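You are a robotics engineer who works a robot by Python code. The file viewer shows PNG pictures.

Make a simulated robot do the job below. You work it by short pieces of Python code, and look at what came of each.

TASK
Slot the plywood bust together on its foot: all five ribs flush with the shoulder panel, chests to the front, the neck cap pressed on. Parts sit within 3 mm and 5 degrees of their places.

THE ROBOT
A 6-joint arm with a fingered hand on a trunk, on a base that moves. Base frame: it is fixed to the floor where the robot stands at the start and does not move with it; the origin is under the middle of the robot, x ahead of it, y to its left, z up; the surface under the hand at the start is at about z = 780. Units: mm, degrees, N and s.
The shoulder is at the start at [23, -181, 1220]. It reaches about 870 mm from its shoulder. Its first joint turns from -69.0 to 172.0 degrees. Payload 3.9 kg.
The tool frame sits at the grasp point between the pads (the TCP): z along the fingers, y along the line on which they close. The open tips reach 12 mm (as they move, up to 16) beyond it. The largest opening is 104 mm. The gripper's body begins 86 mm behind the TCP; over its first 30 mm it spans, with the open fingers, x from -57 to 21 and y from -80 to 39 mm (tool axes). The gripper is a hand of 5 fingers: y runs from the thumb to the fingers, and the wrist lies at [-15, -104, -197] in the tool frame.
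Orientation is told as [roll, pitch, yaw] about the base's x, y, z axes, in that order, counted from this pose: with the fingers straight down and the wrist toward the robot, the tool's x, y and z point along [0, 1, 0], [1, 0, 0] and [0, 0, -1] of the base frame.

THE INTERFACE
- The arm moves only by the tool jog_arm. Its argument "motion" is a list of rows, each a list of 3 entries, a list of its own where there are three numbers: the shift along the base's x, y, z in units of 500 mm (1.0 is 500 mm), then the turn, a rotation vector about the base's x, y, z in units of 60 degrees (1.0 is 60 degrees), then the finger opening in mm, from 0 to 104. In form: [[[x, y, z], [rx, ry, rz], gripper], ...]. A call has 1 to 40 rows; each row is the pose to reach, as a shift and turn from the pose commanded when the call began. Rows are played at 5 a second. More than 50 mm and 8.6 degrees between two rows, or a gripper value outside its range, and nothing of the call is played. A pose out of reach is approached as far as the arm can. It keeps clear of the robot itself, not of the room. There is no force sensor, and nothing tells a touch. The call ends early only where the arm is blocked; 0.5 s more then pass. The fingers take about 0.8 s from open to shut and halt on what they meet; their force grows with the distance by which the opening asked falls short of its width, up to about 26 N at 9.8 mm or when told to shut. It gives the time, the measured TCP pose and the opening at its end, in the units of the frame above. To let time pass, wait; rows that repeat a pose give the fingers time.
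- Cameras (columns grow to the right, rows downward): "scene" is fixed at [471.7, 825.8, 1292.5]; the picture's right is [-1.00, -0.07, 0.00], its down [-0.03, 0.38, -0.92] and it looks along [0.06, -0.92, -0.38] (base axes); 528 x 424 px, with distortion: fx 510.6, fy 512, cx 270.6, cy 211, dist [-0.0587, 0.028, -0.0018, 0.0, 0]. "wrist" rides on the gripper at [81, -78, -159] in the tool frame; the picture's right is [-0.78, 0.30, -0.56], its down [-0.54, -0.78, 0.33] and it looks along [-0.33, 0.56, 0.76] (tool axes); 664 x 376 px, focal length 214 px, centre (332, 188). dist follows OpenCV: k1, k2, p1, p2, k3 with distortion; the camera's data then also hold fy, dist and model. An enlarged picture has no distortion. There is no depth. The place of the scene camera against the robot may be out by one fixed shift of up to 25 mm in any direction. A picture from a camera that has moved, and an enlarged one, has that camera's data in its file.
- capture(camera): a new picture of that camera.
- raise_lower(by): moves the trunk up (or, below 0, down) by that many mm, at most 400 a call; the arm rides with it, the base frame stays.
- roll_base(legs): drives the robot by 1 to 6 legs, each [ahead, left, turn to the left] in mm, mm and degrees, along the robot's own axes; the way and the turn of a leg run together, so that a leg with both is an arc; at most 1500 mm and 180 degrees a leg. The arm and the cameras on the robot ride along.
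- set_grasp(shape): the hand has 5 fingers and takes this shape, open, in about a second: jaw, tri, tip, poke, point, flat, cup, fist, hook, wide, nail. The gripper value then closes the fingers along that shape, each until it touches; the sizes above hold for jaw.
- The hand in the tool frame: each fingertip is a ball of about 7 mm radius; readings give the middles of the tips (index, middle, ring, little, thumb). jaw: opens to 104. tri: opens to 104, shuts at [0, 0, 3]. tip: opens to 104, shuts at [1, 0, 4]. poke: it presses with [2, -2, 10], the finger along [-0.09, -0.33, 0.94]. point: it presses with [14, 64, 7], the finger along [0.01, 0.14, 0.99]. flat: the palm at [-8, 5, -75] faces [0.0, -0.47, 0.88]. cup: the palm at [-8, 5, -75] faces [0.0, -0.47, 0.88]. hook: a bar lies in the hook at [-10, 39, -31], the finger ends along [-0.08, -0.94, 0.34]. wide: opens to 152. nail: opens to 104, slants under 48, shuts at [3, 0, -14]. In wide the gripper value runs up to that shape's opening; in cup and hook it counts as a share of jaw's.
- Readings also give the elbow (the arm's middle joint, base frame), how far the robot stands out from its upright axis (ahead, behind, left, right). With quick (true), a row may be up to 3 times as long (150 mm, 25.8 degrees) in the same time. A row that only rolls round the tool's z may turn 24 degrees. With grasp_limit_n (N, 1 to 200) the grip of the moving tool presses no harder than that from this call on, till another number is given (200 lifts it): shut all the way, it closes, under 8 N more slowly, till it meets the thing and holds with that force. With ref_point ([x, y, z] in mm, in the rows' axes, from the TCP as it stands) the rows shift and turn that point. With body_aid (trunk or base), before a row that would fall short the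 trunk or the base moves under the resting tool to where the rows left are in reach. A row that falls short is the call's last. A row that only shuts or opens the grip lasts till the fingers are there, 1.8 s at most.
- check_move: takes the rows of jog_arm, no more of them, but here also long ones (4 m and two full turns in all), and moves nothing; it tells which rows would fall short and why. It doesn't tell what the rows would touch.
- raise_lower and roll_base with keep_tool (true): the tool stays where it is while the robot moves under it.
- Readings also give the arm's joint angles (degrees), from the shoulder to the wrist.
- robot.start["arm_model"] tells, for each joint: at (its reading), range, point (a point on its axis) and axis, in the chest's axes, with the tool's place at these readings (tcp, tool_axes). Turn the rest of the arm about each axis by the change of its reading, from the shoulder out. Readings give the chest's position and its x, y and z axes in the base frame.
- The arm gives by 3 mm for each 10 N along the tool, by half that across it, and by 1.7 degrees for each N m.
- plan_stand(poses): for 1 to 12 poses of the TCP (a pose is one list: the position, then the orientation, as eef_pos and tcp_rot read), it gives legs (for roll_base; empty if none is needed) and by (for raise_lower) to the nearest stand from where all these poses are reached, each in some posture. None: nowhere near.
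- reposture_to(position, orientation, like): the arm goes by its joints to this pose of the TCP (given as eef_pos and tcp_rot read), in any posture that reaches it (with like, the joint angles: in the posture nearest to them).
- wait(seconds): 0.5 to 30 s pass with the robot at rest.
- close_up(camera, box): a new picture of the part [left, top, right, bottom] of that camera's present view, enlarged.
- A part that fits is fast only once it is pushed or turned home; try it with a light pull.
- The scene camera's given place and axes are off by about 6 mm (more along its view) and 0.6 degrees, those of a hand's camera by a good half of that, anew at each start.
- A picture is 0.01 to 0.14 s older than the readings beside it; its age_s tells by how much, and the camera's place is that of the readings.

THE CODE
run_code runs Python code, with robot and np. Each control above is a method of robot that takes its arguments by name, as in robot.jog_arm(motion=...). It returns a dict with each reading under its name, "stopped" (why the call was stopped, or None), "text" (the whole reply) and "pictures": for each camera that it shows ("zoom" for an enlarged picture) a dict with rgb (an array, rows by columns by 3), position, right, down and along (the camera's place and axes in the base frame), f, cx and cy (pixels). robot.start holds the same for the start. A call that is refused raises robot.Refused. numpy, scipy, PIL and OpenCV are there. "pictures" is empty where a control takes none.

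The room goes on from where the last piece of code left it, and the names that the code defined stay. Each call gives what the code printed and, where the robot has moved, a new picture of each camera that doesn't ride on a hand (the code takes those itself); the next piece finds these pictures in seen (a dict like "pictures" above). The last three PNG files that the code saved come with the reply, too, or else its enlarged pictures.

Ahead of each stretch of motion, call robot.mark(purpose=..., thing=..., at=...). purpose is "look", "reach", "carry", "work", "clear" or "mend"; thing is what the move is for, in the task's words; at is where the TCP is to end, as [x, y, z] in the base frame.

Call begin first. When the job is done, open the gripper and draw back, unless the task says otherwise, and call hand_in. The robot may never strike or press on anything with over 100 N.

Request:
begin()

```text
The code runs in /workdir/runs/start0.
time: 0.0
eef_pos: [474.7, -327.2, 1064.9]
tcp_rot: [0.1, 0.1, 0.0]
finger_gap: 103.5
shape: jaw
fingertips: [[6.1, 57.7, 3.3], [-11.3, 59.0, 4.0], [-27.9, 58.3, -0.2], [-42.9, 56.9, -19.1], [0.0, -59.3, 2.2]]
joint angles: [-13.7, 124.8, 0.0, 128.4, 64.5, -32.9, 70.3]
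elbow: [104.8, -453.4, 1391.5]
trunk travel left (down, up): [-325.0, 132.0]
robot x, y, heading: [-0.5, -1.4, -0.1]
stands out: [551.0, 284.0, 284.0, 539.0]
chest position: [-17.4, -4.5, 1220.8]
chest axes: [[0.9988, 0.0002, -0.0482], [0.0, 1.0, 0.0035], [0.0482, -0.0034, 0.9988]]
at 0 s; pictures: scene
```

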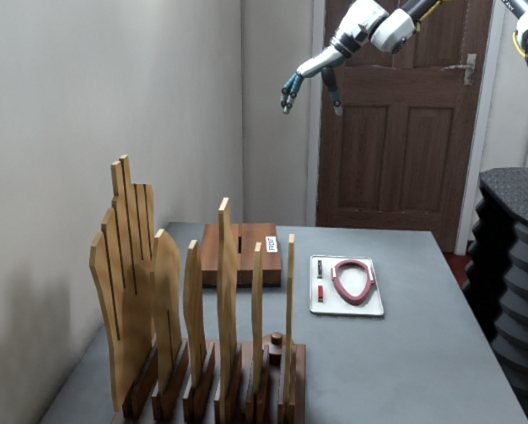

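```python
from PIL import Image
import numpy as np, cv2, json
print(robot.start.keys())
print(robot.start['text'])
print(robot.start['arm_model'])
for k,v in robot.start['pictures'].items():
    print(k, {a:b for a,b in v.items() if a!='rgb'})
r=robot.capture(camera='wrist')
w0=r['pictures']['wrist']
print({a:b for a,b in w0.items() if a!='rgb'})
Image.fromarray(w0['rgb']).resize((1328,752),Image.LANCZOS).save('w0.png')
z1=robot.close_up(camera='scene',box=[70,140,330,424])['pictures']['zoom']
print({a:(b if a!='rgb' else b.shape) for a,b in z1.items()})
Image.fromarray(z1['rgb']).save('z1.png')
z2=robot.close_up(camera='scene',box=[190,205,400,330])['pictures']['zoom']
Image.fromarray(z2['rgb']).save('z2.png')
```

```text
dict_keys(['stopped', 'text', 'time', 'eef_pos', 'tcp_rot', 'finger_gap', 'shape', 'fingertips', 'joint angles', 'elbow', 'trunk travel left (down, up)', 'robot x, y, heading', 'stands out', 'chest position', 'chest axes', 'pictures', 'arm_model'])
time: 0.0
eef_pos: [474.7, -327.2, 1064.9]
tcp_rot: [0.1, 0.1, 0.0]
finger_gap: 103.5
shape: jaw
fingertips: [[6.1, 57.7, 3.3], [-11.3, 59.0, 4.0], [-27.9, 58.3, -0.2], [-42.9, 56.9, -19.1], [0.0, -59.3, 2.2]]
joint angles: [-13.7, 124.8, 0.0, 128.4, 64.5, -32.9, 70.3]
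elbow: [104.8, -453.4, 1391.5]
trunk travel left (down, up): [-325.0, 132.0]
robot x, y, heading: [-0.5, -1.4, -0.1]
stands out: [551.0, 284.0, 284.0, 539.0]
chest position: [-17.4, -4.5, 1220.8]
chest axes: [[0.9988, 0.0002, -0.0482], [0.0, 1.0, 0.0035], [0.0482, -0.0034, 0.9988]]
{'at': [-13.67, 124.77, 0.0, 128.42, 64.52, -32.92, 70.31], 'range': [[-66.0, 170.0], [-23.0, 147.0], [0.0, 0.0], [2.0, 144.0], [-164.0, 164.0], [-115.0, 115.0], [-172.0, 172.0]], 'point': [[39.0, -107.4, 1.4], [39.0, -177.1, 1.7], [52.3, -258.4, 57.0], [112.5, -448.3, 179.0], [199.4, -418.2, 136.2], [383.8, -334.0, 64.1], [419.0, -334.2, 21.8]], 'axis': [[-0.0002, -1.0, 0.0034], [-0.9719, 0.001, 0.2356], [0.0, 0.0, 0.0], [0.1936, 0.573, 0.7963], [0.678, 0.5086, -0.5308], [0.7234, -0.3336, 0.6044], [0.6399, -0.0045, -0.7684]], 'slides': [False, False, False, False, False, False, False], 'tcp': [497.7, -320.1, -127.9], 'tool_axes': [[0.0002, 1.0, -0.0057], [0.9988, 0.0001, 0.0486], [0.0486, -0.0057, -0.9988]]}
scene {'position': array([ 471.7,  825.8, 1292.5]), 'right': array([-0.9977, -0.0679,  0.    ]), 'down': array([-0.0258,  0.3794, -0.9249]), 'along': array([ 0.0628, -0.9228, -0.3802]), 'f': 510.6, 'cx': 270.6, 'cy': 211.0, 'fy': 512.0, 'dist': array([-0.0587,  0.028 , -0.0018,  0.    ,  0.    ]), 'model': 'radial', 'age_s': 0.12}
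wrist {'position': array([ 397.4, -246.6, 1223. ]), 'right': array([ 0.2952, -0.7773,  0.5556]), 'down': array([-0.7764, -0.5341, -0.3347]), 'along': array([ 0.5569, -0.3324, -0.7612]), 'f': 214.0, 'cx': 332.0, 'cy': 188.0, 'age_s': 0.118}
{'position': array([ 397.4, -246.6, 1223. ]), 'right': array([ 0.2952, -0.7773,  0.5556]), 'down': array([-0.7764, -0.5341, -0.3347]), 'along': array([ 0.5569, -0.3324, -0.7612]), 'f': 214.0, 'cx': 332.0, 'cy': 188.0, 'age_s': 0.118}
{'position': array([ 471.7,  825.8, 1292.5]), 'right': array([-0.9977, -0.0679,  0.    ]), 'down': array([-0.0258,  0.3794, -0.9249]), 'along': array([ 0.0628, -0.9228, -0.3802]), 'f': 753.6, 'cx': 370.4, 'cy': 105.0, 'age_s': 0.12, 'rgb': (425, 528, 3)}
at 0 s; pictures: w0.png, z1.png, z2.png
```

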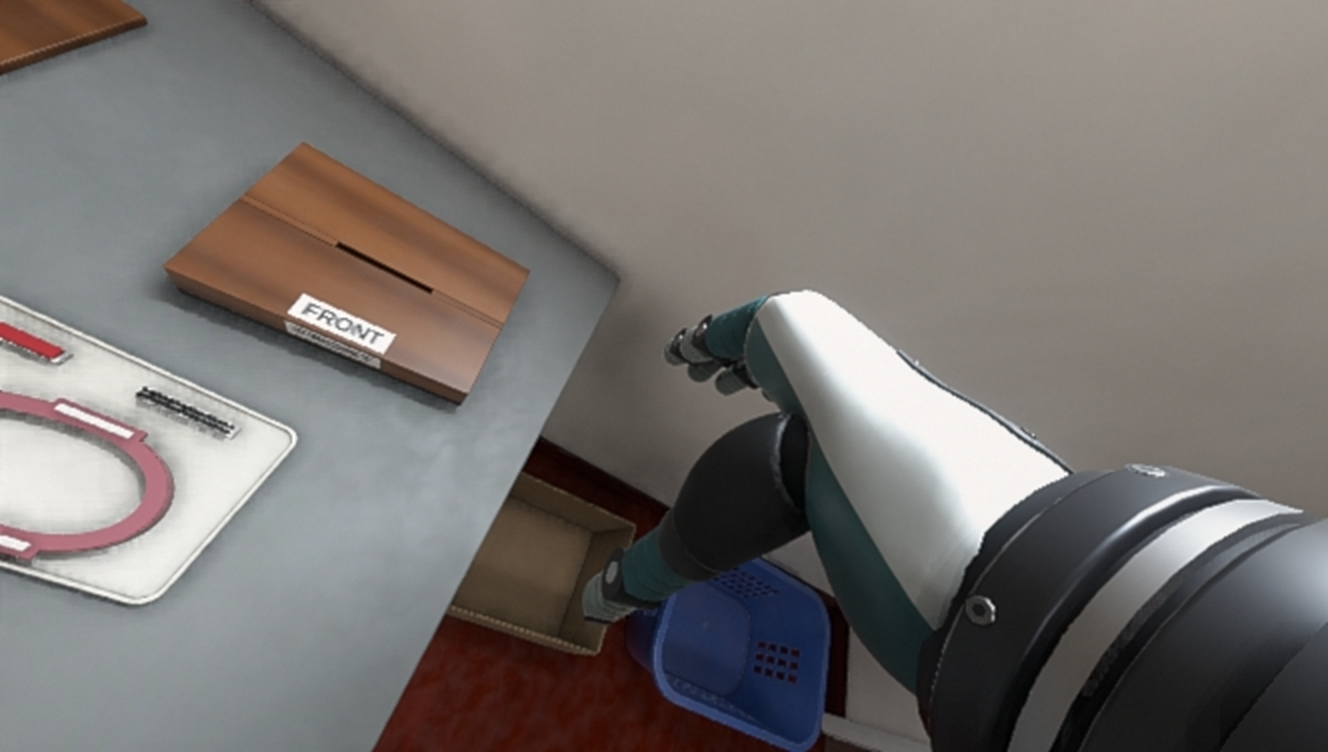

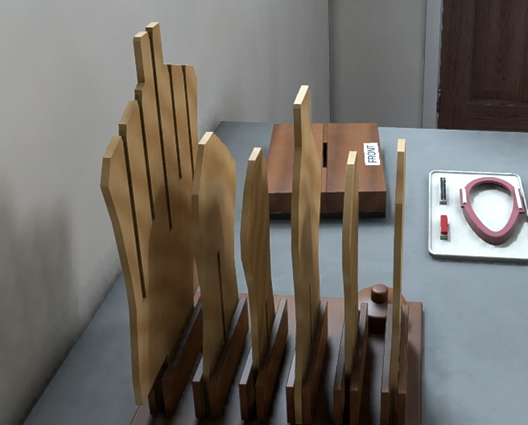

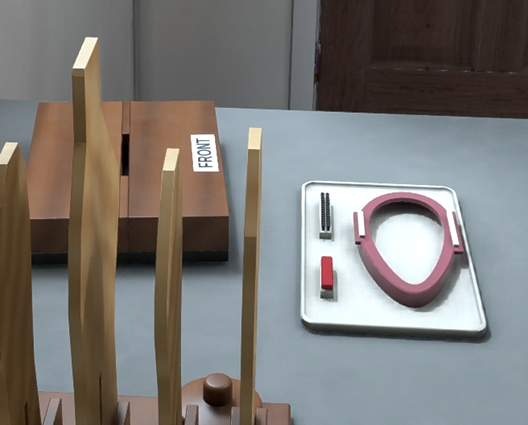

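```python
def zoom(cam,box,name,scale=2):
    z=robot.close_up(camera=cam,box=list(box))['pictures']['zoom']
    im=Image.fromarray(z['rgb']); im=im.resize((im.width*scale,im.height*scale),Image.LANCZOS); im.save(name)
    print(name,{a:(b if a!='rgb' else b.shape) for a,b in z.items()})
    return z
za=zoom('scene',[70,145,220,265],'za.png')
zb=zoom('scene',[80,290,230,424],'zb.png')
zc=zoom('scene',[190,300,340,424],'zc.png')
```

```text
za.png {'position': array([ 471.7,  825.8, 1292.5]), 'right': array([-0.9977, -0.0679,  0.    ]), 'down': array([-0.0258,  0.3794, -0.9249]), 'along': array([ 0.0628, -0.9228, -0.3802]), 'f': 1774.9, 'cx': 704.0, 'cy': 232.7, 'age_s': 0.12, 'rgb': (425, 528, 3)}
zb.png {'position': array([ 471.7,  825.8, 1292.5]), 'right': array([-0.9977, -0.0679,  0.    ]), 'down': array([-0.0258,  0.3794, -0.9249]), 'along': array([ 0.0628, -0.9228, -0.3802]), 'f': 1577.2, 'cx': 626.3, 'cy': -244.0, 'age_s': 0.12, 'rgb': (425, 528, 3)}
zc.png {'position': array([ 471.7,  825.8, 1292.5]), 'right': array([-0.9977, -0.0679,  0.    ]), 'down': array([-0.0258,  0.3794, -0.9249]), 'along': array([ 0.0628, -0.9228, -0.3802]), 'f': 1719.1, 'cx': 283.0, 'cy': -299.8, 'age_s': 0.12, 'rgb': (425, 528, 3)}
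at 0 s; pictures: za.png, zb.png, zc.png
```

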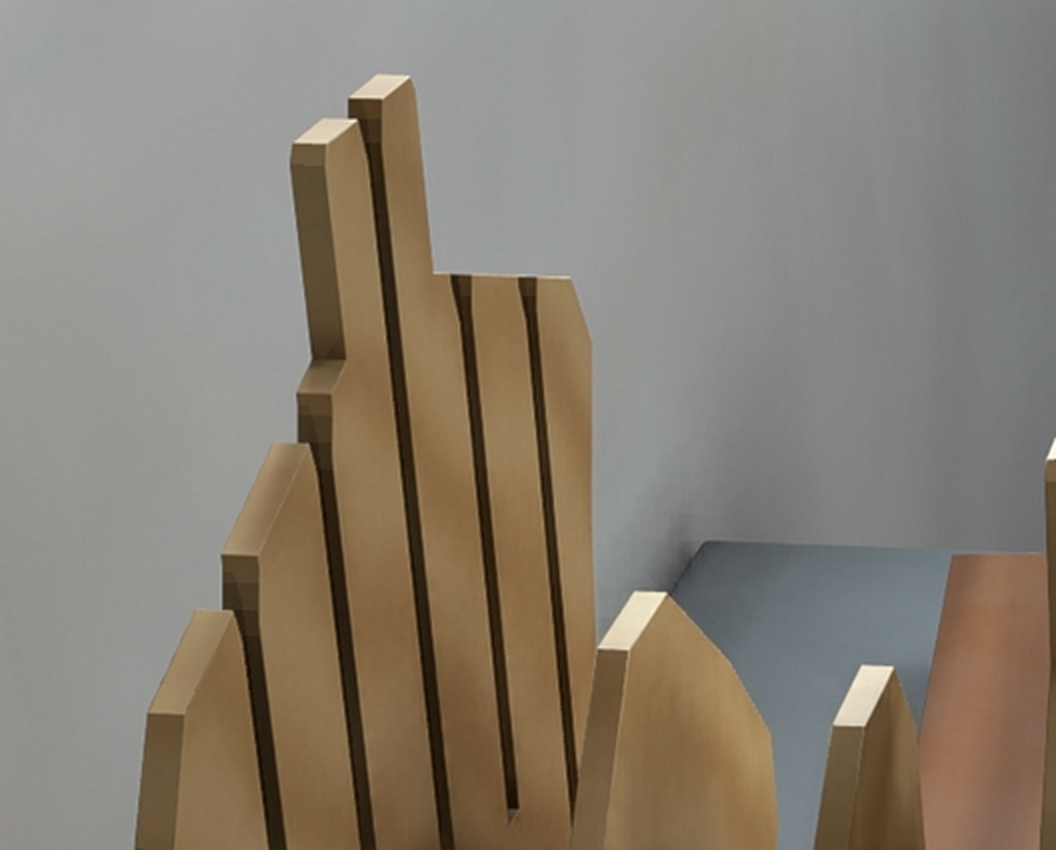

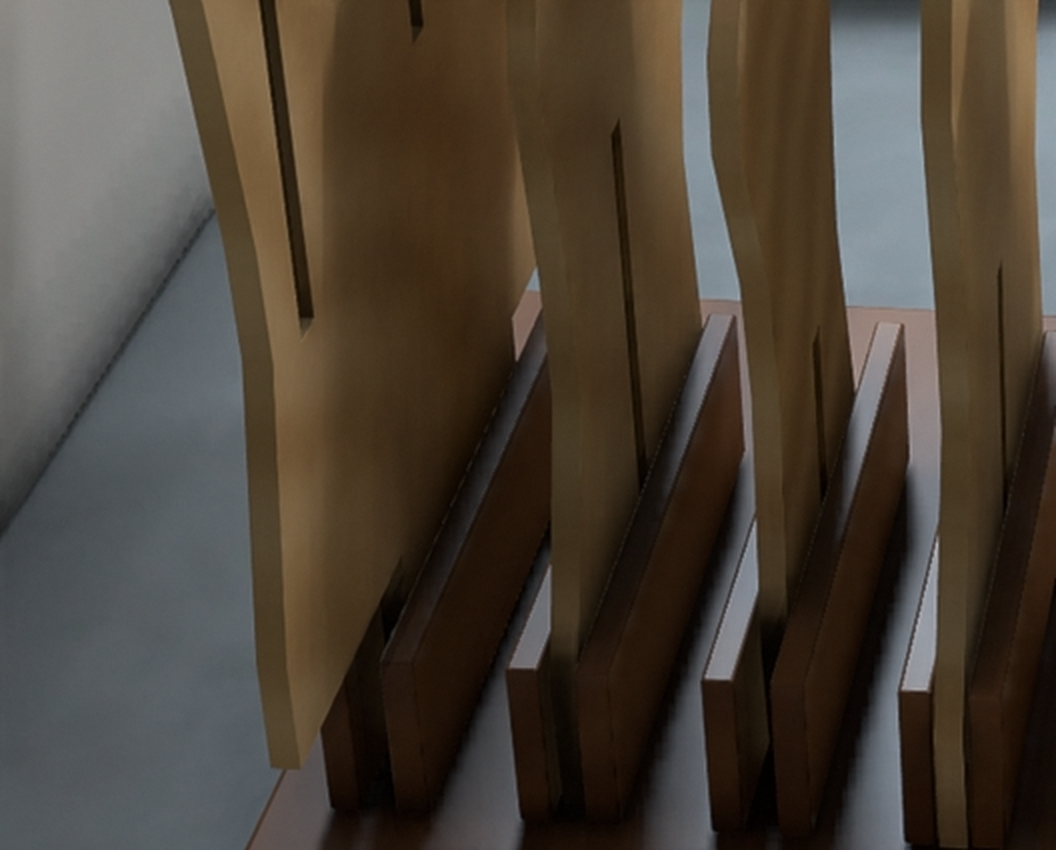

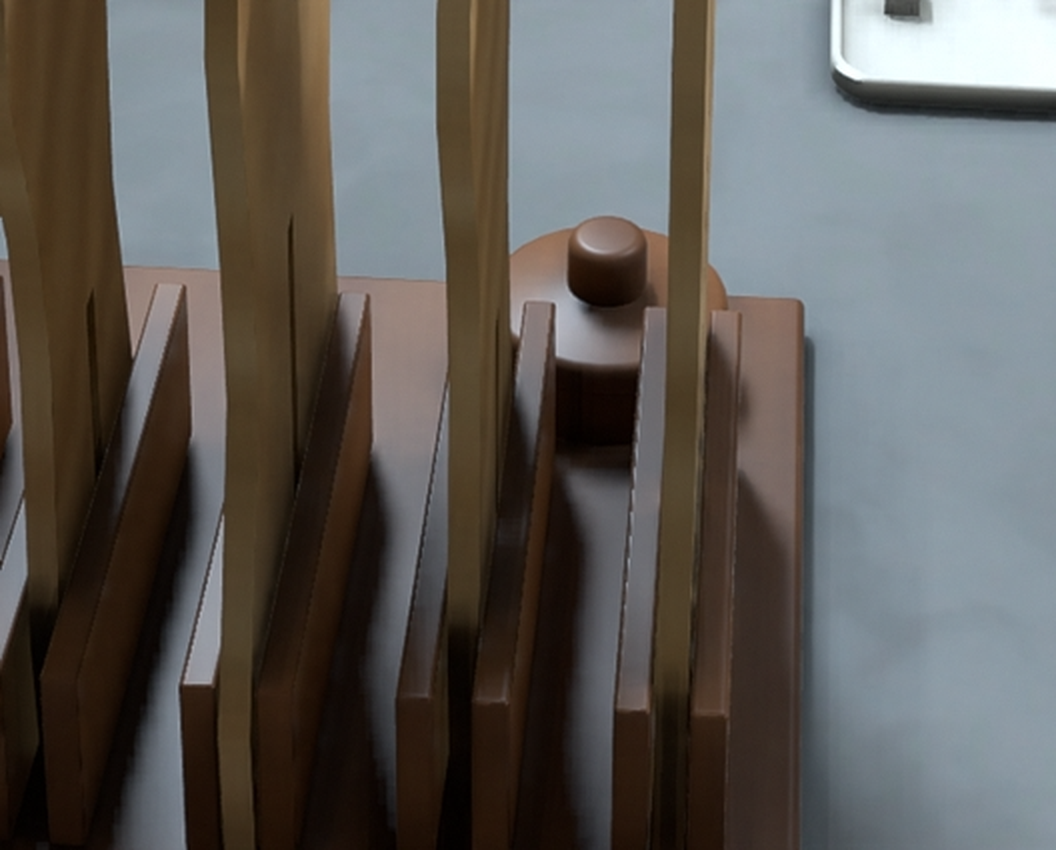

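```python
np.set_printoptions(precision=1,suppress=True)
def ray(c,u,v):
    f=c['f']; fy=c.get('fy',f)
    x=(u-c['cx'])/f; y=(v-c['cy'])/fy
    if 'dist' in c and c['dist'] is not None:
        K=np.array([[f,0,c['cx']],[0,fy,c['cy']],[0,0,1]])
        x,y=cv2.undistortPoints(np.array([[[u,v]]],float),K,np.array(c['dist'],float))[0,0]
    d=np.array(c['along'])+x*np.array(c['right'])+y*np.array(c['down'])
    return np.array(c['position'],float),d/np.linalg.norm(d)
def hit(c,u,v,ax,val):
    p,d=ray(c,u,v); return p+d*(val-p[ax])/d[ax]
def proj(c,P):
    P=np.array(P,float); q=P-np.array(c['position'])
    z=q@np.array(c['along']); x=q@np.array(c['right'])/z; y=q@np.array(c['down'])/z
    if 'dist' in c and c['dist'] is not None:
        k1,k2,p1,p2,k3=c['dist']; r2=x*x+y*y; s=1+k1*r2+k2*r2*r2+k3*r2**3
        x,y=x*s+2*p1*x*y+p2*(r2+2*x*x), y*s+p1*(r2+2*y*y)+2*p2*x*y
    return np.stack([c['cx']+c['f']*x, c['cy']+c.get('fy',c['f'])*y],-1)
def tri(obs):
    A=np.zeros((3,3));b=np.zeros(3);R=[]
    for c,u,v in obs:
        p,d=ray(c,u,v); M=np.eye(3)-np.outer(d,d); A+=M;b+=M@p;R.append((p,M))
    X=np.linalg.solve(A,b)
    return X,[round(float(np.linalg.norm(M@(X-p))),1) for p,M in R]
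s0=robot.start['pictures']['scene']
# foot top corners
print(tri([(z2,38,101),(w0,529/2,270/2)]))
print(tri([(z2,215,101),(w0,466/2,394/2)]))
print(tri([(z2,229,217),(w0,165/2,267/2)]))
print('slot',tri([(z2,126,134),(w0,433/2,291/2)]),tri([(z2,124,176),(w0,337/2,244/2)]))
print('table corner',tri([(za,703/2,541/2),(w0,620/2,278/2)]))
print('rack corner', hit(zc,803/2,300/2,2,795), hit(w0,146/2,20/2,2,795), hit(zb,530/2,292/2,2,795))
for n,(u,v) in dict(a=(730,715),b=(610,712),c=(510,702),d=(740,313),e=(555,303)).items():
    print(n,hit(zc,u/2,v/2,2,840))
print(hit(zc,607/2,230/2,2,840))
zd=zoom('scene',[195,215,290,295],'zd.png')
ze=zoom('wrist',[70,60,280,210],'ze.png')
zf=zoom('scene',[150,185,320,320],'zf.png')
```

```text
(array([ 696.3, -225.5,  827.6]), [4.0, 4.0])
(array([ 539.5, -244.1,  824.5]), [7.2, 7.2])
(array([515.6, -31.2, 820.9]), [6.2, 6.2])
slot (array([ 611.3, -169.1,  824.4]), [6.4, 6.4]) (array([602.1, -89.7, 823.6]), [5.2, 5.2])
table corner (array([ 806.3, -322.3,  786.2]), [4.3, 4.3])
rack corner [461.5 163.6 795. ] [710.6 143.4 795. ] [704.5 161.2 795. ]
a [475.  344.2 840. ]
b [496.5 345.  840. ]
c [514.6 343.7 840. ]
d [475.6 228.8 840. ]
e [514.7 228.1 840. ]
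[505.2 201.8 840. ]
zd.png {'position': array([ 471.7,  825.8, 1292.5]), 'right': array([-1. , -0.1,  0. ]), 'down': array([-0. ,  0.4, -0.9]), 'along': array([ 0.1, -0.9, -0.4]), 'f': 2707.7, 'cx': 413.3, 'cy': -21.2, 'age_s': 0.12, 'rgb': (425, 528, 3)}
ze.png {'position': array([ 397.4, -246.6, 1223. ]), 'right': array([ 0.3, -0.8,  0.6]), 'down': array([-0.8, -0.5, -0.3]), 'along': array([ 0.6, -0.3, -0.8]), 'f': 536.3, 'cx': 725.5, 'cy': 320.9, 'age_s': 0.118, 'rgb': (376, 664, 3)}
zf.png {'position': array([ 471.7,  825.8, 1292.5]), 'right': array([-1. , -0.1,  0. ]), 'down': array([-0. ,  0.4, -0.9]), 'along': array([ 0.1, -0.9, -0.4]), 'f': 1577.0, 'cx': 374.8, 'cy': 83.3, 'age_s': 0.12, 'rgb': (425, 528, 3)}
at 0 s; pictures: zd.png, ze.png, zf.png
```

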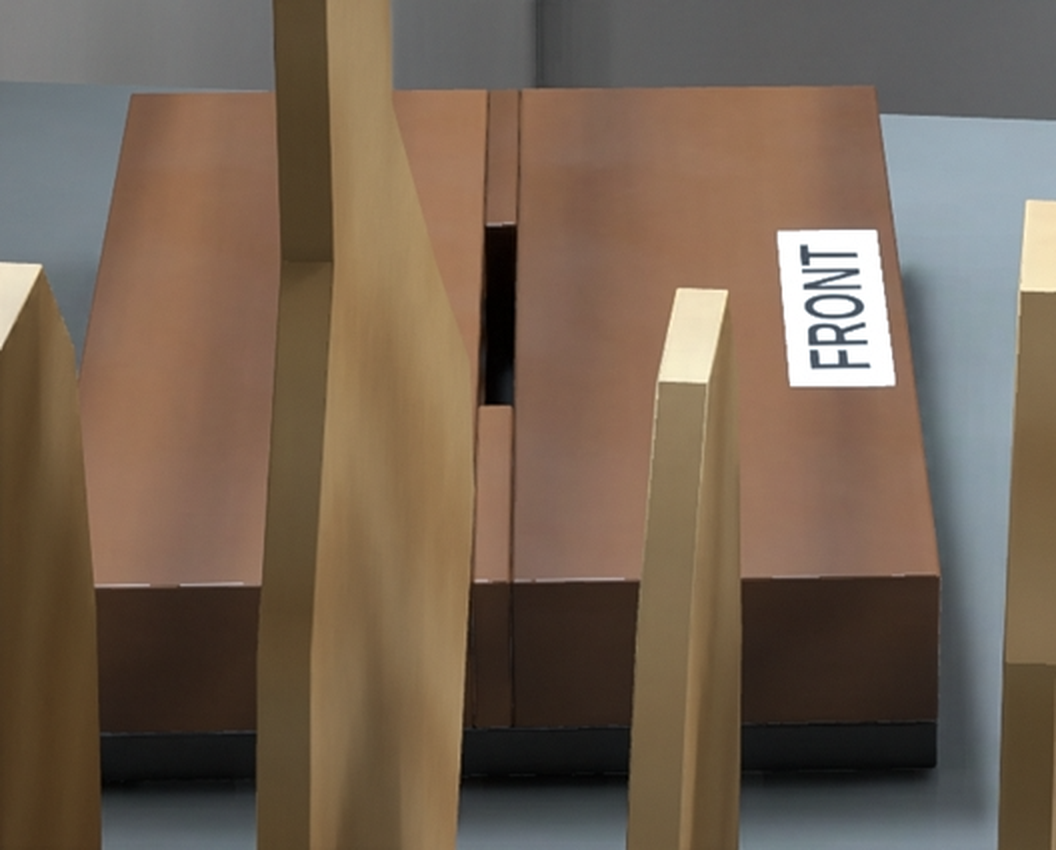

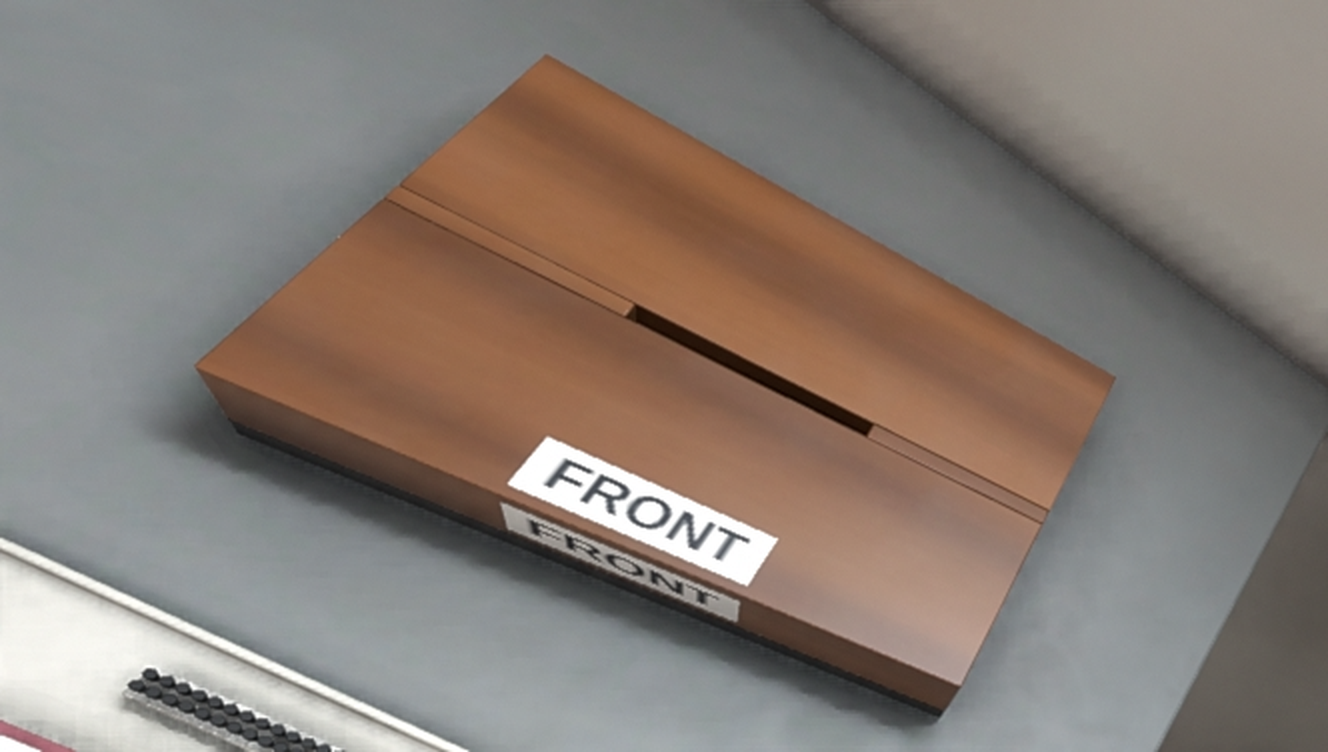

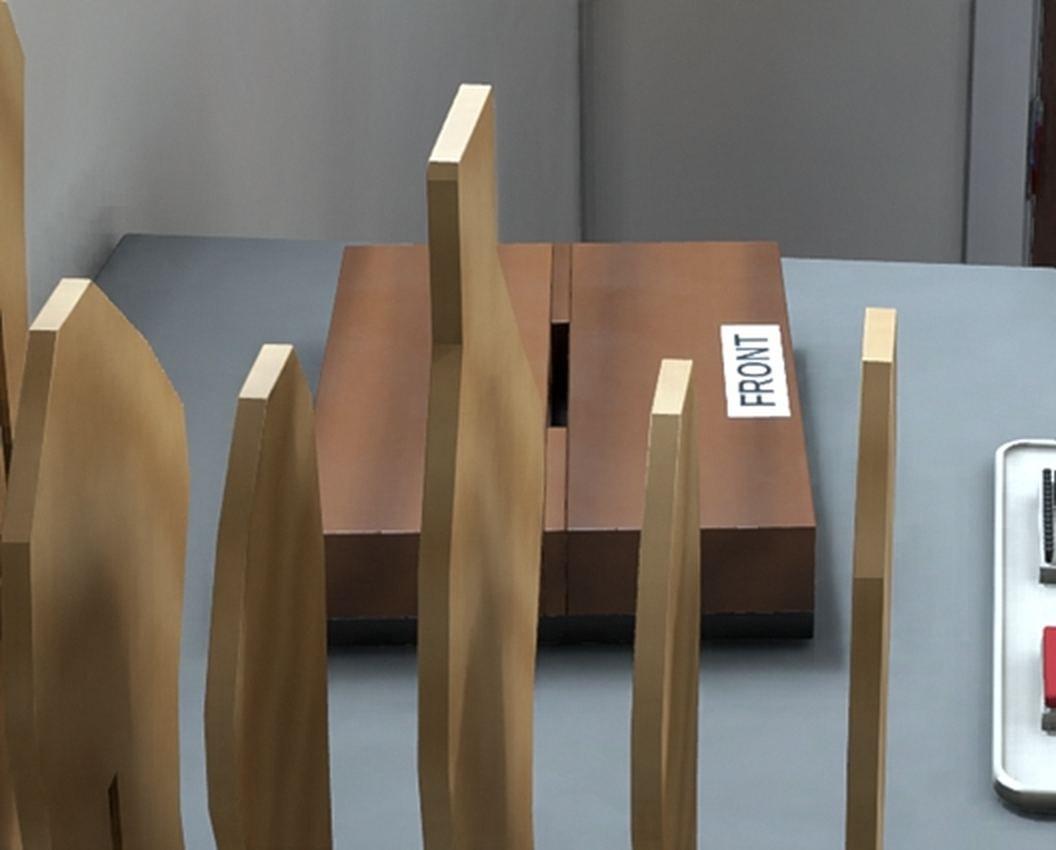

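```python
print('table edge',hit(s0,432,232,2,780),hit(s0,524,420,2,780), 'far', hit(s0,168,222,2,780),hit(s0,42,420,2,780))
for n,(u,v) in dict(r5a=(508,668),r5b=(536,668),r5c=(578,672),r5d=(608,672),pc=(383,662),pd=(412,662),r4a=(703,681),r4b=(732,681),r4c=(775,685),r4d=(805,685),r3a=(900,690),r3b=(928,690),far5a=(710,315),far5b=(735,316)).items():
    print(n,hit(zb,u/2,v/2,2,840))
XP=682
for n,(u,v) in dict(neck1=(325,144),neck2=(357,120),neck3=(381,98),neck4=(410,76),nb=(345,360),nb2=(434,273),s1=(185,713),s2=(233,611),s3=(258,555),s4=(308,444),s5=(331,393),far=(570,277),far2=(592,342),slot4=(513,825)).items():
    print(n,hit(za,u/2,v/2,0,XP))
for n,(u,v) in dict(bot=(300,768),slot1=(306,336),slot2=(416,42),ten=(401,558),w=(272,370)).items():
    print(n,hit(zb,u/2,v/2,0,XP))
zg=zoom('scene',[265,0,425,128],'zg.png')
zh=zoom('scene',[80,215,200,345],'zh.png')
zi=zoom('scene',[145,220,305,424],'zi.png')
```

```text
table edge [ 158.8 -311.4  780. ] [168.2 292.  780. ] far [ 808.8 -328.   780. ] [811.4 335.1 780. ]
r5a [653.5 342.7 840. ]
r5b [647.9 342.4 840. ]
r5c [639.2 342.9 840. ]
r5d [633.3 342.5 840. ]
pc [678.9 342.8 840. ]
pd [673.1 342.4 840. ]
r4a [613.8 343.6 840. ]
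r4b [608.1 343.2 840. ]
r4c [599.3 343.7 840. ]
r4d [593.4 343.3 840. ]
r3a [574.4 343.4 840. ]
r3b [568.9 343.  840. ]
far5a [639.2 227.1 840. ]
far5b [633.3 227.1 840. ]
neck1 [ 682.   292.9 1123.8]
neck2 [ 682.   278.  1123.3]
neck3 [ 682.   266.1 1123.6]
neck4 [ 682.   251.4 1123.1]
nb [ 682.   295.5 1087.8]
nb2 [ 682.   250.4 1087.1]
s1 [ 682.   372.2 1061.4]
s2 [ 682.   351.1 1068.2]
s3 [ 682.   339.4 1072.3]
s4 [ 682.   314.9 1080.8]
s5 [ 682.   303.  1084.9]
far [ 682.   175.4 1060.2]
far2 [ 682.   165.3 1042.7]
slot4 [682.  240.7 972.8]
bot [682.  379.3 847.6]
slot1 [682.  350.5 924.6]
slot2 [682.  278.3 943.9]
ten [682.  319.8 846.1]
w [682.  366.9 929.4]
zg.png {'position': array([ 471.7,  825.8, 1292.5]), 'right': array([-1. , -0.1,  0. ]), 'down': array([-0. ,  0.4, -0.9]), 'along': array([ 0.1, -0.9, -0.4]), 'f': 1664.4, 'cx': 18.4, 'cy': 694.3, 'age_s': 0.12, 'rgb': (425, 528, 3)}
zh.png {'position': array([ 471.7,  825.8, 1292.5]), 'right': array([-1. , -0.1,  0. ]), 'down': array([-0. ,  0.4, -0.9]), 'along': array([ 0.1, -0.9, -0.4]), 'f': 1650.4, 'cx': 690.0, 'cy': -13.0, 'age_s': 0.12, 'rgb': (425, 528, 3)}
zi.png {'position': array([ 471.7,  825.8, 1292.5]), 'right': array([-1. , -0.1,  0. ]), 'down': array([-0. ,  0.4, -0.9]), 'along': array([ 0.1, -0.9, -0.4]), 'f': 1049.8, 'cx': 359.1, 'cy': -18.5, 'age_s': 0.12, 'rgb': (425, 528, 3)}
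at 0 s; pictures: zg.png, zh.png, zi.png
```

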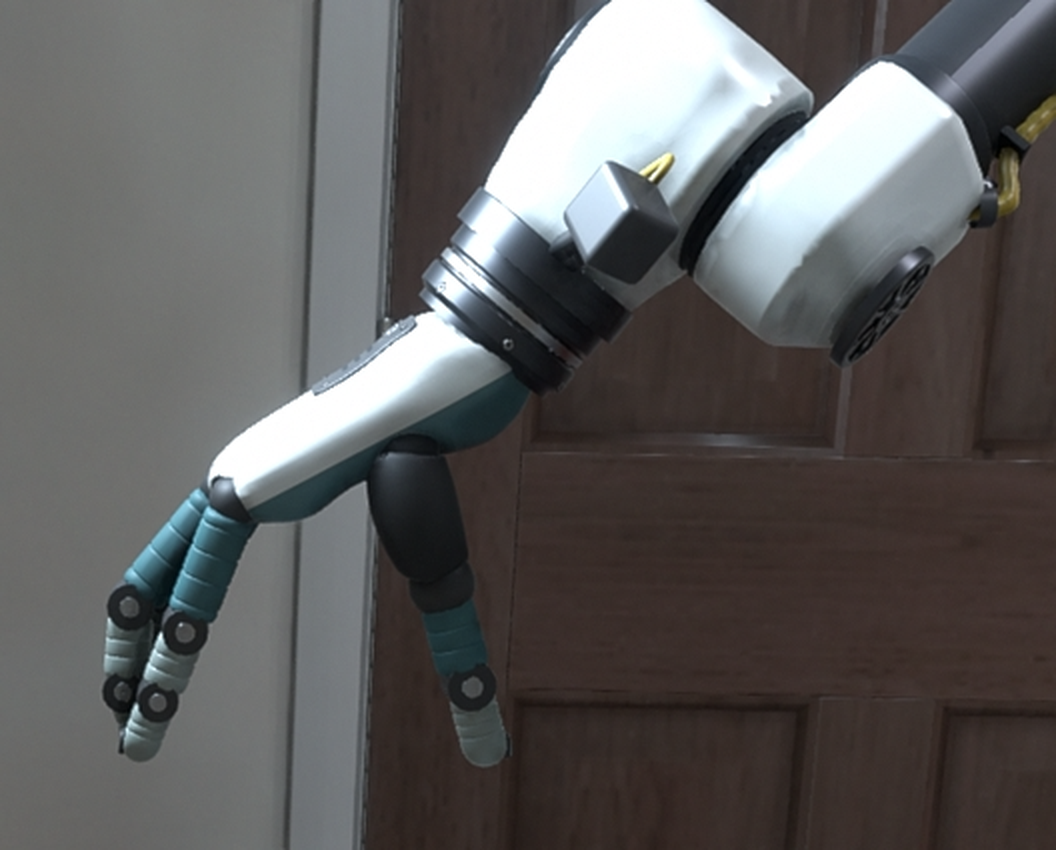

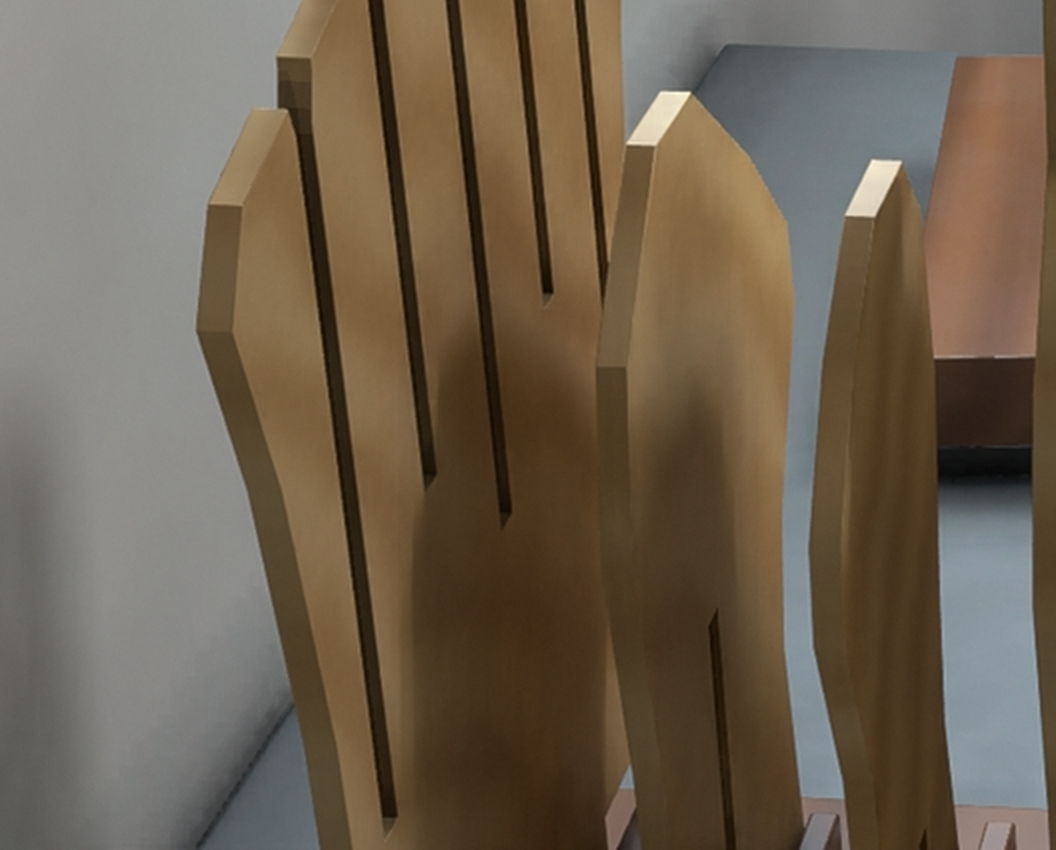

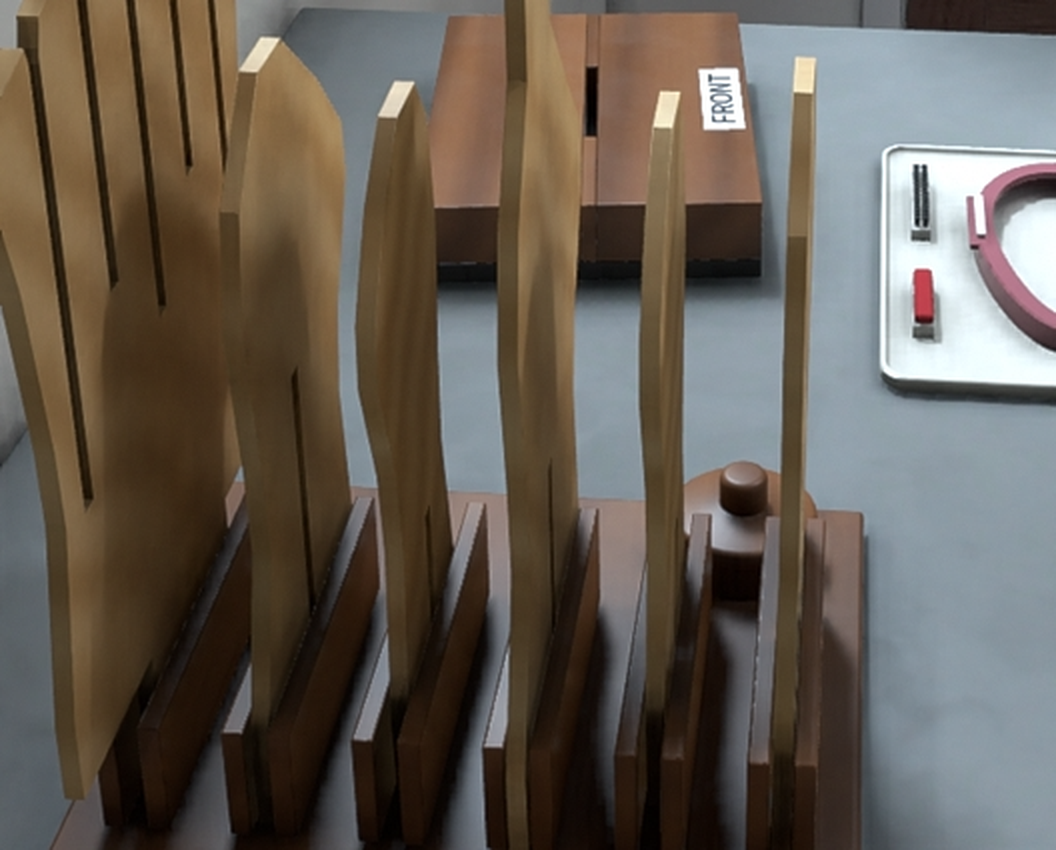

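```python
from scipy.spatial.transform import Rotation as Rot
from scipy.optimize import least_squares
np.set_printoptions(precision=2,suppress=True,linewidth=160)
AM=robot.start['arm_model']
q0=np.array(AM['at']); JP=np.array(AM['point']); JA=np.array(AM['axis']); JR=np.array(AM['range'])
T0p=np.array(AM['tcp']); T0R=np.array(AM['tool_axes']).T
R0=np.array([[0,1,0],[1,0,0],[0,0,-1.]]).T
def rpy2R(r): return Rot.from_euler('xyz',r,degrees=True).as_matrix()@R0
def R2rpy(R): return Rot.from_matrix(R@R0.T).as_euler('xyz',degrees=True)
def rv(v): return Rot.from_rotvec(np.radians(np.array(v,float))).as_matrix()
def fk(q,full=False):
    R=np.eye(3);t=np.zeros(3);pts=[]
    for i in range(7):
        pts.append(R@JP[i]+t)
        if i==2: continue
        Ri=rv(JA[i]/np.linalg.norm(JA[i])*(q[i]-q0[i]))
        t=R@(JP[i]-Ri@JP[i])+t; R=R@Ri
    if full: return R@T0p+t,R@T0R,np.array(pts)
    return R@T0p+t,R@T0R
idx=[0,1,3,4,5,6]
CA0=np.array(robot.start['chest axes']).T; CP0=np.array(robot.start['chest position'])
def ik(P,R,qs,cp,ca):
    Pc=ca.T@(np.array(P)-cp); Rc=ca.T@R
    def f(x):
        q=np.zeros(7);q[idx]=x
        p,r=fk(q)
        return np.r_[p-Pc,Rot.from_matrix(r@Rc.T).as_rotvec()*200]
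    x0=np.clip(np.array(qs)[idx],JR[idx,0]+1e-3,JR[idx,1]-1e-3)
    s=least_squares(f,x0,bounds=(JR[idx,0],JR[idx,1]),max_nfev=60)
    q=np.zeros(7);q[idx]=s.x
    return q,np.linalg.norm(s.fun)
def pose(yaw,tilt=0):  # tilt about the tool's y
    return rv([0,0,yaw])@R0@rv([0,tilt,0])
def track(ws,cp,ca,qs,n=5):
    out=[];P,R=ws[0]
    q,e=ik(P,R,qs,cp,ca);out.append((q,e))
    for P1,R1 in ws[1:]:
        d=Rot.from_matrix(R1@R.T).as_rotvec();em=0
        for s in np.linspace(0,1,n+1)[1:]:
            q,e=ik(np.array(P)*(1-s)+np.array(P1)*s,Rot.from_rotvec(d*s).as_matrix()@R,q,cp,ca);em=max(e,em)
        out.append((q,em));P,R=P1,R1
    return out
print(pose(0,20)[:,2])
for dy in (150,220):
  for dz in (130,):
    cp=CP0+[0,dy,dz]
    st=(np.array([474.7,-327+dy,1065+dz]),pose(0))
    print('dy',dy,'dz',dz)
    for name,ws in dict(
      panel=[st,([682,272,1108],pose(0)),([682,272,1160],pose(0)),([606,-130,1130],pose(6)),([606,-130,1085],pose(6))],
      cminus=[st,([564,280,1075],pose(0)),([564,280,1380],pose(-20)),([606,-130,1380],pose(-84)),([606,-130,1090],pose(-84))],
      cplus=[st,([564,280,1075],pose(0)),([564,280,1380],pose(20)),([606,-130,1380],pose(96)),([606,-130,1090],pose(96))],
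      oplus=[st,([603,280,1010],pose(0)),([603,280,1280],pose(20)),([613,-202,1280],pose(96)),([613,-202,1040],pose(96))],
      ominus=[st,([603,280,1010],pose(0)),([603,280,1280],pose(-20)),([613,-202,1280],pose(-84)),([613,-202,1040],pose(-84))]).items():
        print(' ',name)
        for q,e in track(ws,cp,CA0,q0)[1:]: print('     ',q.round(0),round(e,1))
```

```text
[ 0.    0.34 -0.94]
dy 150 dz 130
  panel
      [-39. 147.   0. 126. -33. -41. 172.] 342.7
      [-33. 147.   0. 127. -30. -38. 172.] 341.4
      [-44. 147.   0.  94.   9.   3. 134.] 267.8
      [-48. 147.   0.  94.  -3.  -2. 146.] 30.9
  cminus
      [-42. 147.   0. 134. -33. -45. 172.] 293.7
      [  0. 147.   0. 134.   7.  -4. 172.] 297.8
      [ -9. 147.   0. 120.  73. -38. 144.] 249.5
      [-44. 147.   0. 113.  50. -31. 172.] 150.8
  cplus
      [-42. 147.   0. 134. -33. -45. 172.] 293.7
      [ -3. 147.   0. 138. -28. -25. 172.] 286.2
      [-40. 147.   0.  54.  22.  86.  62.] 233.4
      [-63. 147.   0.  64.  29.  65.  40.] 64.7
  oplus
      [-50. 147.   0. 128. -36. -47. 172.] 324.9
      [-19. 147.   0. 134. -36. -34. 172.] 312.3
      [ -30.  147.    0.   96. -110.  -17.  172.] 226.8
      [ -62.  147.    0.   76. -118.  -37.  172.] 205.2
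  ominus
      [-50. 147.   0. 128. -36. -47. 172.] 324.9
      [-12. 147.   0. 134.  -2. -15. 172.] 316.4
      [-23. 147.   0. 112.  76. -40. 141.] 245.2
      [-53. 147.   0. 103.  52. -31. 169.] 108.9
dy 220 dz 130
  panel
      [-39. 147.   0. 122. -30. -37. 172.] 289.9
      [-33. 147.   0. 123. -27. -33. 172.] 288.6
      [-47. 143.   0.  84.   5.  11. 133.] 216.9
      [-52. 145.   0.  88.  40.   5. 101.] 6.2
  cminus
      [-42. 147.   0. 130. -30. -40. 172.] 237.8
      [ -2. 147.   0. 130.   5.  -4. 172.] 243.6
      [-11. 147.   0. 113.  83. -43. 131.] 202.9
      [-46. 147.   0. 107.  59. -34. 162.] 122.3
  cplus
      [-42. 147.   0. 130. -30. -40. 172.] 237.8
      [ -3. 147.   0. 133. -24. -16. 172.] 232.9
      [-53. 147.   0.  28.  23. 102.  63.] 165.6
      [-66. 147.   0.  53.  21.  69.  45.] 45.9
  oplus
      [-50. 147.   0. 124. -33. -44. 172.] 270.3
      [-18. 147.   0. 130. -33. -28. 172.] 257.4
      [-66. 146.   0.  19.  20. 101.  56.] 181.6
      [-66. 141.   0.  57.  18.  60.  39.] 79.9
  ominus
      [-50. 147.   0. 124. -33. -44. 172.] 270.3
      [-14. 147.   0. 130.  -1. -14. 172.] 261.3
      [-26. 147.   0. 102.  86. -44. 128.] 195.7
      [-56. 147.   0.  95.  64. -32. 156.] 83.0
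at 0 s; pictures: none, as the robot has not moved
```

```python
rng=np.random.default_rng(0)
def ik_all(P,R,cp,ca,n=14):
    sols=[]
    for k in range(n):
        qs=q0 if k==0 else rng.uniform(JR[:,0],JR[:,1]+1e-9)
        q,e=ik(P,R,qs,cp,ca)
        if e<0.5 and not any(np.abs(q-s).max()<2 for s in sols): sols.append(q)
    return sols
for poses in ([[682,272,1108,0,0,0]],[[682,272,1108,0,0,0],[682,272,1160,0,0,0],[606,-130,1130,0,0,6],[606,-130,1085,0,0,6]],
              [[564,280,1075,0,0,0],[606,-130,1380,0,0,-84],[606,-130,1090,0,0,-84]],
              [[564,280,1075,0,0,0],[606,-130,1380,0,0,96],[606,-130,1090,0,0,96]],
              [[606,-130,1380,0,0,96],[606,-130,1090,0,0,96]],[[606,-130,1380,0,0,-84],[606,-130,1090,0,0,-84]]):
    try:
        r=robot.plan_stand(poses=poses); print(r['text'])
    except Exception as e: print('ERR',e)
# wrist centre workspace
cp=CP0+[0,0,130]
for z in (1050,1200,1380):
  for yaw in (0,96,-84):
    row=[]
    for y in range(-600,201,100):
        s=ik_all([606,y,z],pose(yaw),cp,CA0,5)
        row.append(len(s))
    print(z,yaw,row)
```

```text
legs: [[-75.0, 150.0, 0.0], [0.0, 0.0, 60.0]]
by: 0.0
legs: [[-75.0, 150.0, 0.0], [0.0, 0.0, 30.0]]
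by: 0.0
legs: [[-75.0, -75.0, 0.0], [0.0, 0.0, 60.0]]
by: 100.0
legs: None
by: None
legs: [[75.0, -600.0, 0.0], [0.0, 0.0, 90.0]]
by: 100.0
legs: [[-75.0, -75.0, 0.0], [0.0, 0.0, 60.0]]
by: 100.0
1050 0 [0, 3, 1, 0, 1, 1, 0, 0, 0]
1050 96 [0, 0, 0, 0, 2, 2, 1, 1, 0]
1050 -84 [0, 1, 2, 1, 1, 0, 0, 0, 0]
1200 0 [0, 2, 0, 1, 0, 0, 0, 0, 0]
1200 96 [0, 0, 0, 0, 1, 1, 2, 1, 0]
1200 -84 [0, 2, 1, 1, 0, 0, 0, 0, 0]
1380 0 [0, 2, 1, 1, 0, 0, 0, 0, 0]
1380 96 [0, 0, 0, 0, 0, 0, 0, 0, 0]
1380 -84 [0, 0, 1, 0, 0, 0, 0, 0, 0]
at 0 s; pictures: scene
```

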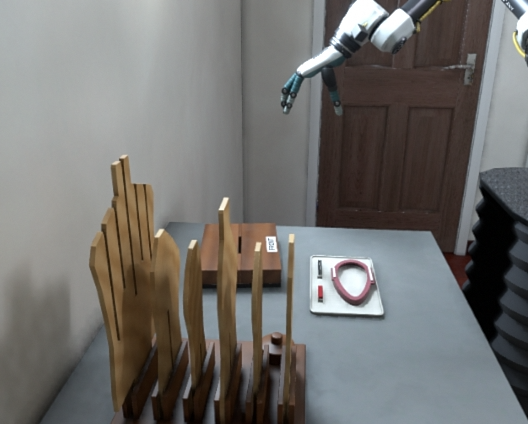

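```python
def cap_zoom(cam,box): return robot.close_up(camera=cam,box=[float(b) for b in box])['pictures']['zoom']
def mosaic(cam,x0,y0,x1,y1,w=None,h=None):
    if cam=='scene': w=w or 88; h=h or 70
    else: w=w or 110; h=h or 62
    nx=int(np.ceil((x1-x0-w)/(w*0.9)))+1; ny=int(np.ceil((y1-y0-h)/(h*0.9)))+1
    T=[]
    for a in np.linspace(x0,max(x0,x1-w),max(nx,1)):
        for b in np.linspace(y0,max(y0,y1-h),max(ny,1)):
            T.append(cap_zoom(cam,[round(a),round(b),round(a)+w,round(b)+h]))
    return T
def sample(T,P):
    sh=P.shape[:-1]; out=np.zeros(sh+(3,),np.uint8); best=np.full(sh,-1.0)
    for c in T:
        uv=proj(c,P.reshape(-1,3)).reshape(sh+(2,)).astype(np.float32)
        H,W=c['rgb'].shape[:2]
        m=np.minimum(np.minimum(uv[...,0],W-1-uv[...,0]),np.minimum(uv[...,1],H-1-uv[...,1]))
        im=cv2.remap(np.ascontiguousarray(c['rgb']),uv[...,0]-0.5,uv[...,1]-0.5,cv2.INTER_CUBIC,borderMode=cv2.BORDER_REPLICATE)
        k=(m>best)&(m>=0); out[k]=im[k]; best[k]=m[k]
    return out
def rect(T,O,U,V,ur,vr,s=3,grid=20,gam=1.0):
    # picture of plane O+u*U+v*V ; u to the right, v upward
    us=np.arange(ur[0],ur[1],1/s)+0.5/s; vs=np.arange(vr[1],vr[0],-1/s)-0.5/s
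    P=np.array(O,float)+us[None,:,None]*np.array(U,float)+vs[:,None,None]*np.array(V,float)
    im=sample(T,P)
    if gam!=1: im=(255*(im/255.)**gam).astype(np.uint8)
    im=np.ascontiguousarray(im)
    if grid:
        for u in np.arange(np.ceil(ur[0]/grid)*grid,ur[1],grid):
            x=int(round((u-ur[0])*s)); cv2.putText(im,str(int(u)),(x+1,10),cv2.FONT_HERSHEY_PLAIN,0.8,(255,255,0),1)
            for v in np.arange(np.ceil(vr[0]/grid)*grid,vr[1],grid):
                y=int(round((vr[1]-v)*s)); cv2.drawMarker(im,(x,y),(0,255,255),cv2.MARKER_CROSS,5,1)
        for v in np.arange(np.ceil(vr[0]/grid)*grid,vr[1],grid):
            y=int(round((vr[1]-v)*s)); cv2.putText(im,str(int(v)),(0,y-1),cv2.FONT_HERSHEY_PLAIN,0.8,(255,255,0),1)
    return im
def save(im,n): Image.fromarray(im).save(n)
M0=mosaic('scene',80,145,315,424)
print(len(M0),M0[0]['f'],M0[0]['rgb'].shape)
save(rect(M0,[680.3,0,0],[0,1,0],[0,0,1],(150,410),(800,1140),3,gam=0.7),'p.png')
ims=[rect(M0,[x,0,0],[0,1,0],[0,0,1],(200,370),(800,1120),3,gam=0.7) for x in (640.5,600.7,560.9)]
save(np.hstack(ims),'r.png')
zj=zoom('scene',[400,140,528,424],'zj.png')
```

```text
15 3019.3 (425, 528, 3)
zj.png {'position': array([ 471.7,  825.8, 1292.5]), 'right': array([-1.  , -0.07,  0.  ]), 'down': array([-0.03,  0.38, -0.92]), 'along': array([ 0.06, -0.92, -0.38]), 'f': 750.5, 'cx': 119.5, 'cy': 105.0, 'age_s': 0.12, 'rgb': (425, 528, 3)}
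at 0 s; pictures: p.png, r.png, zj.png
```

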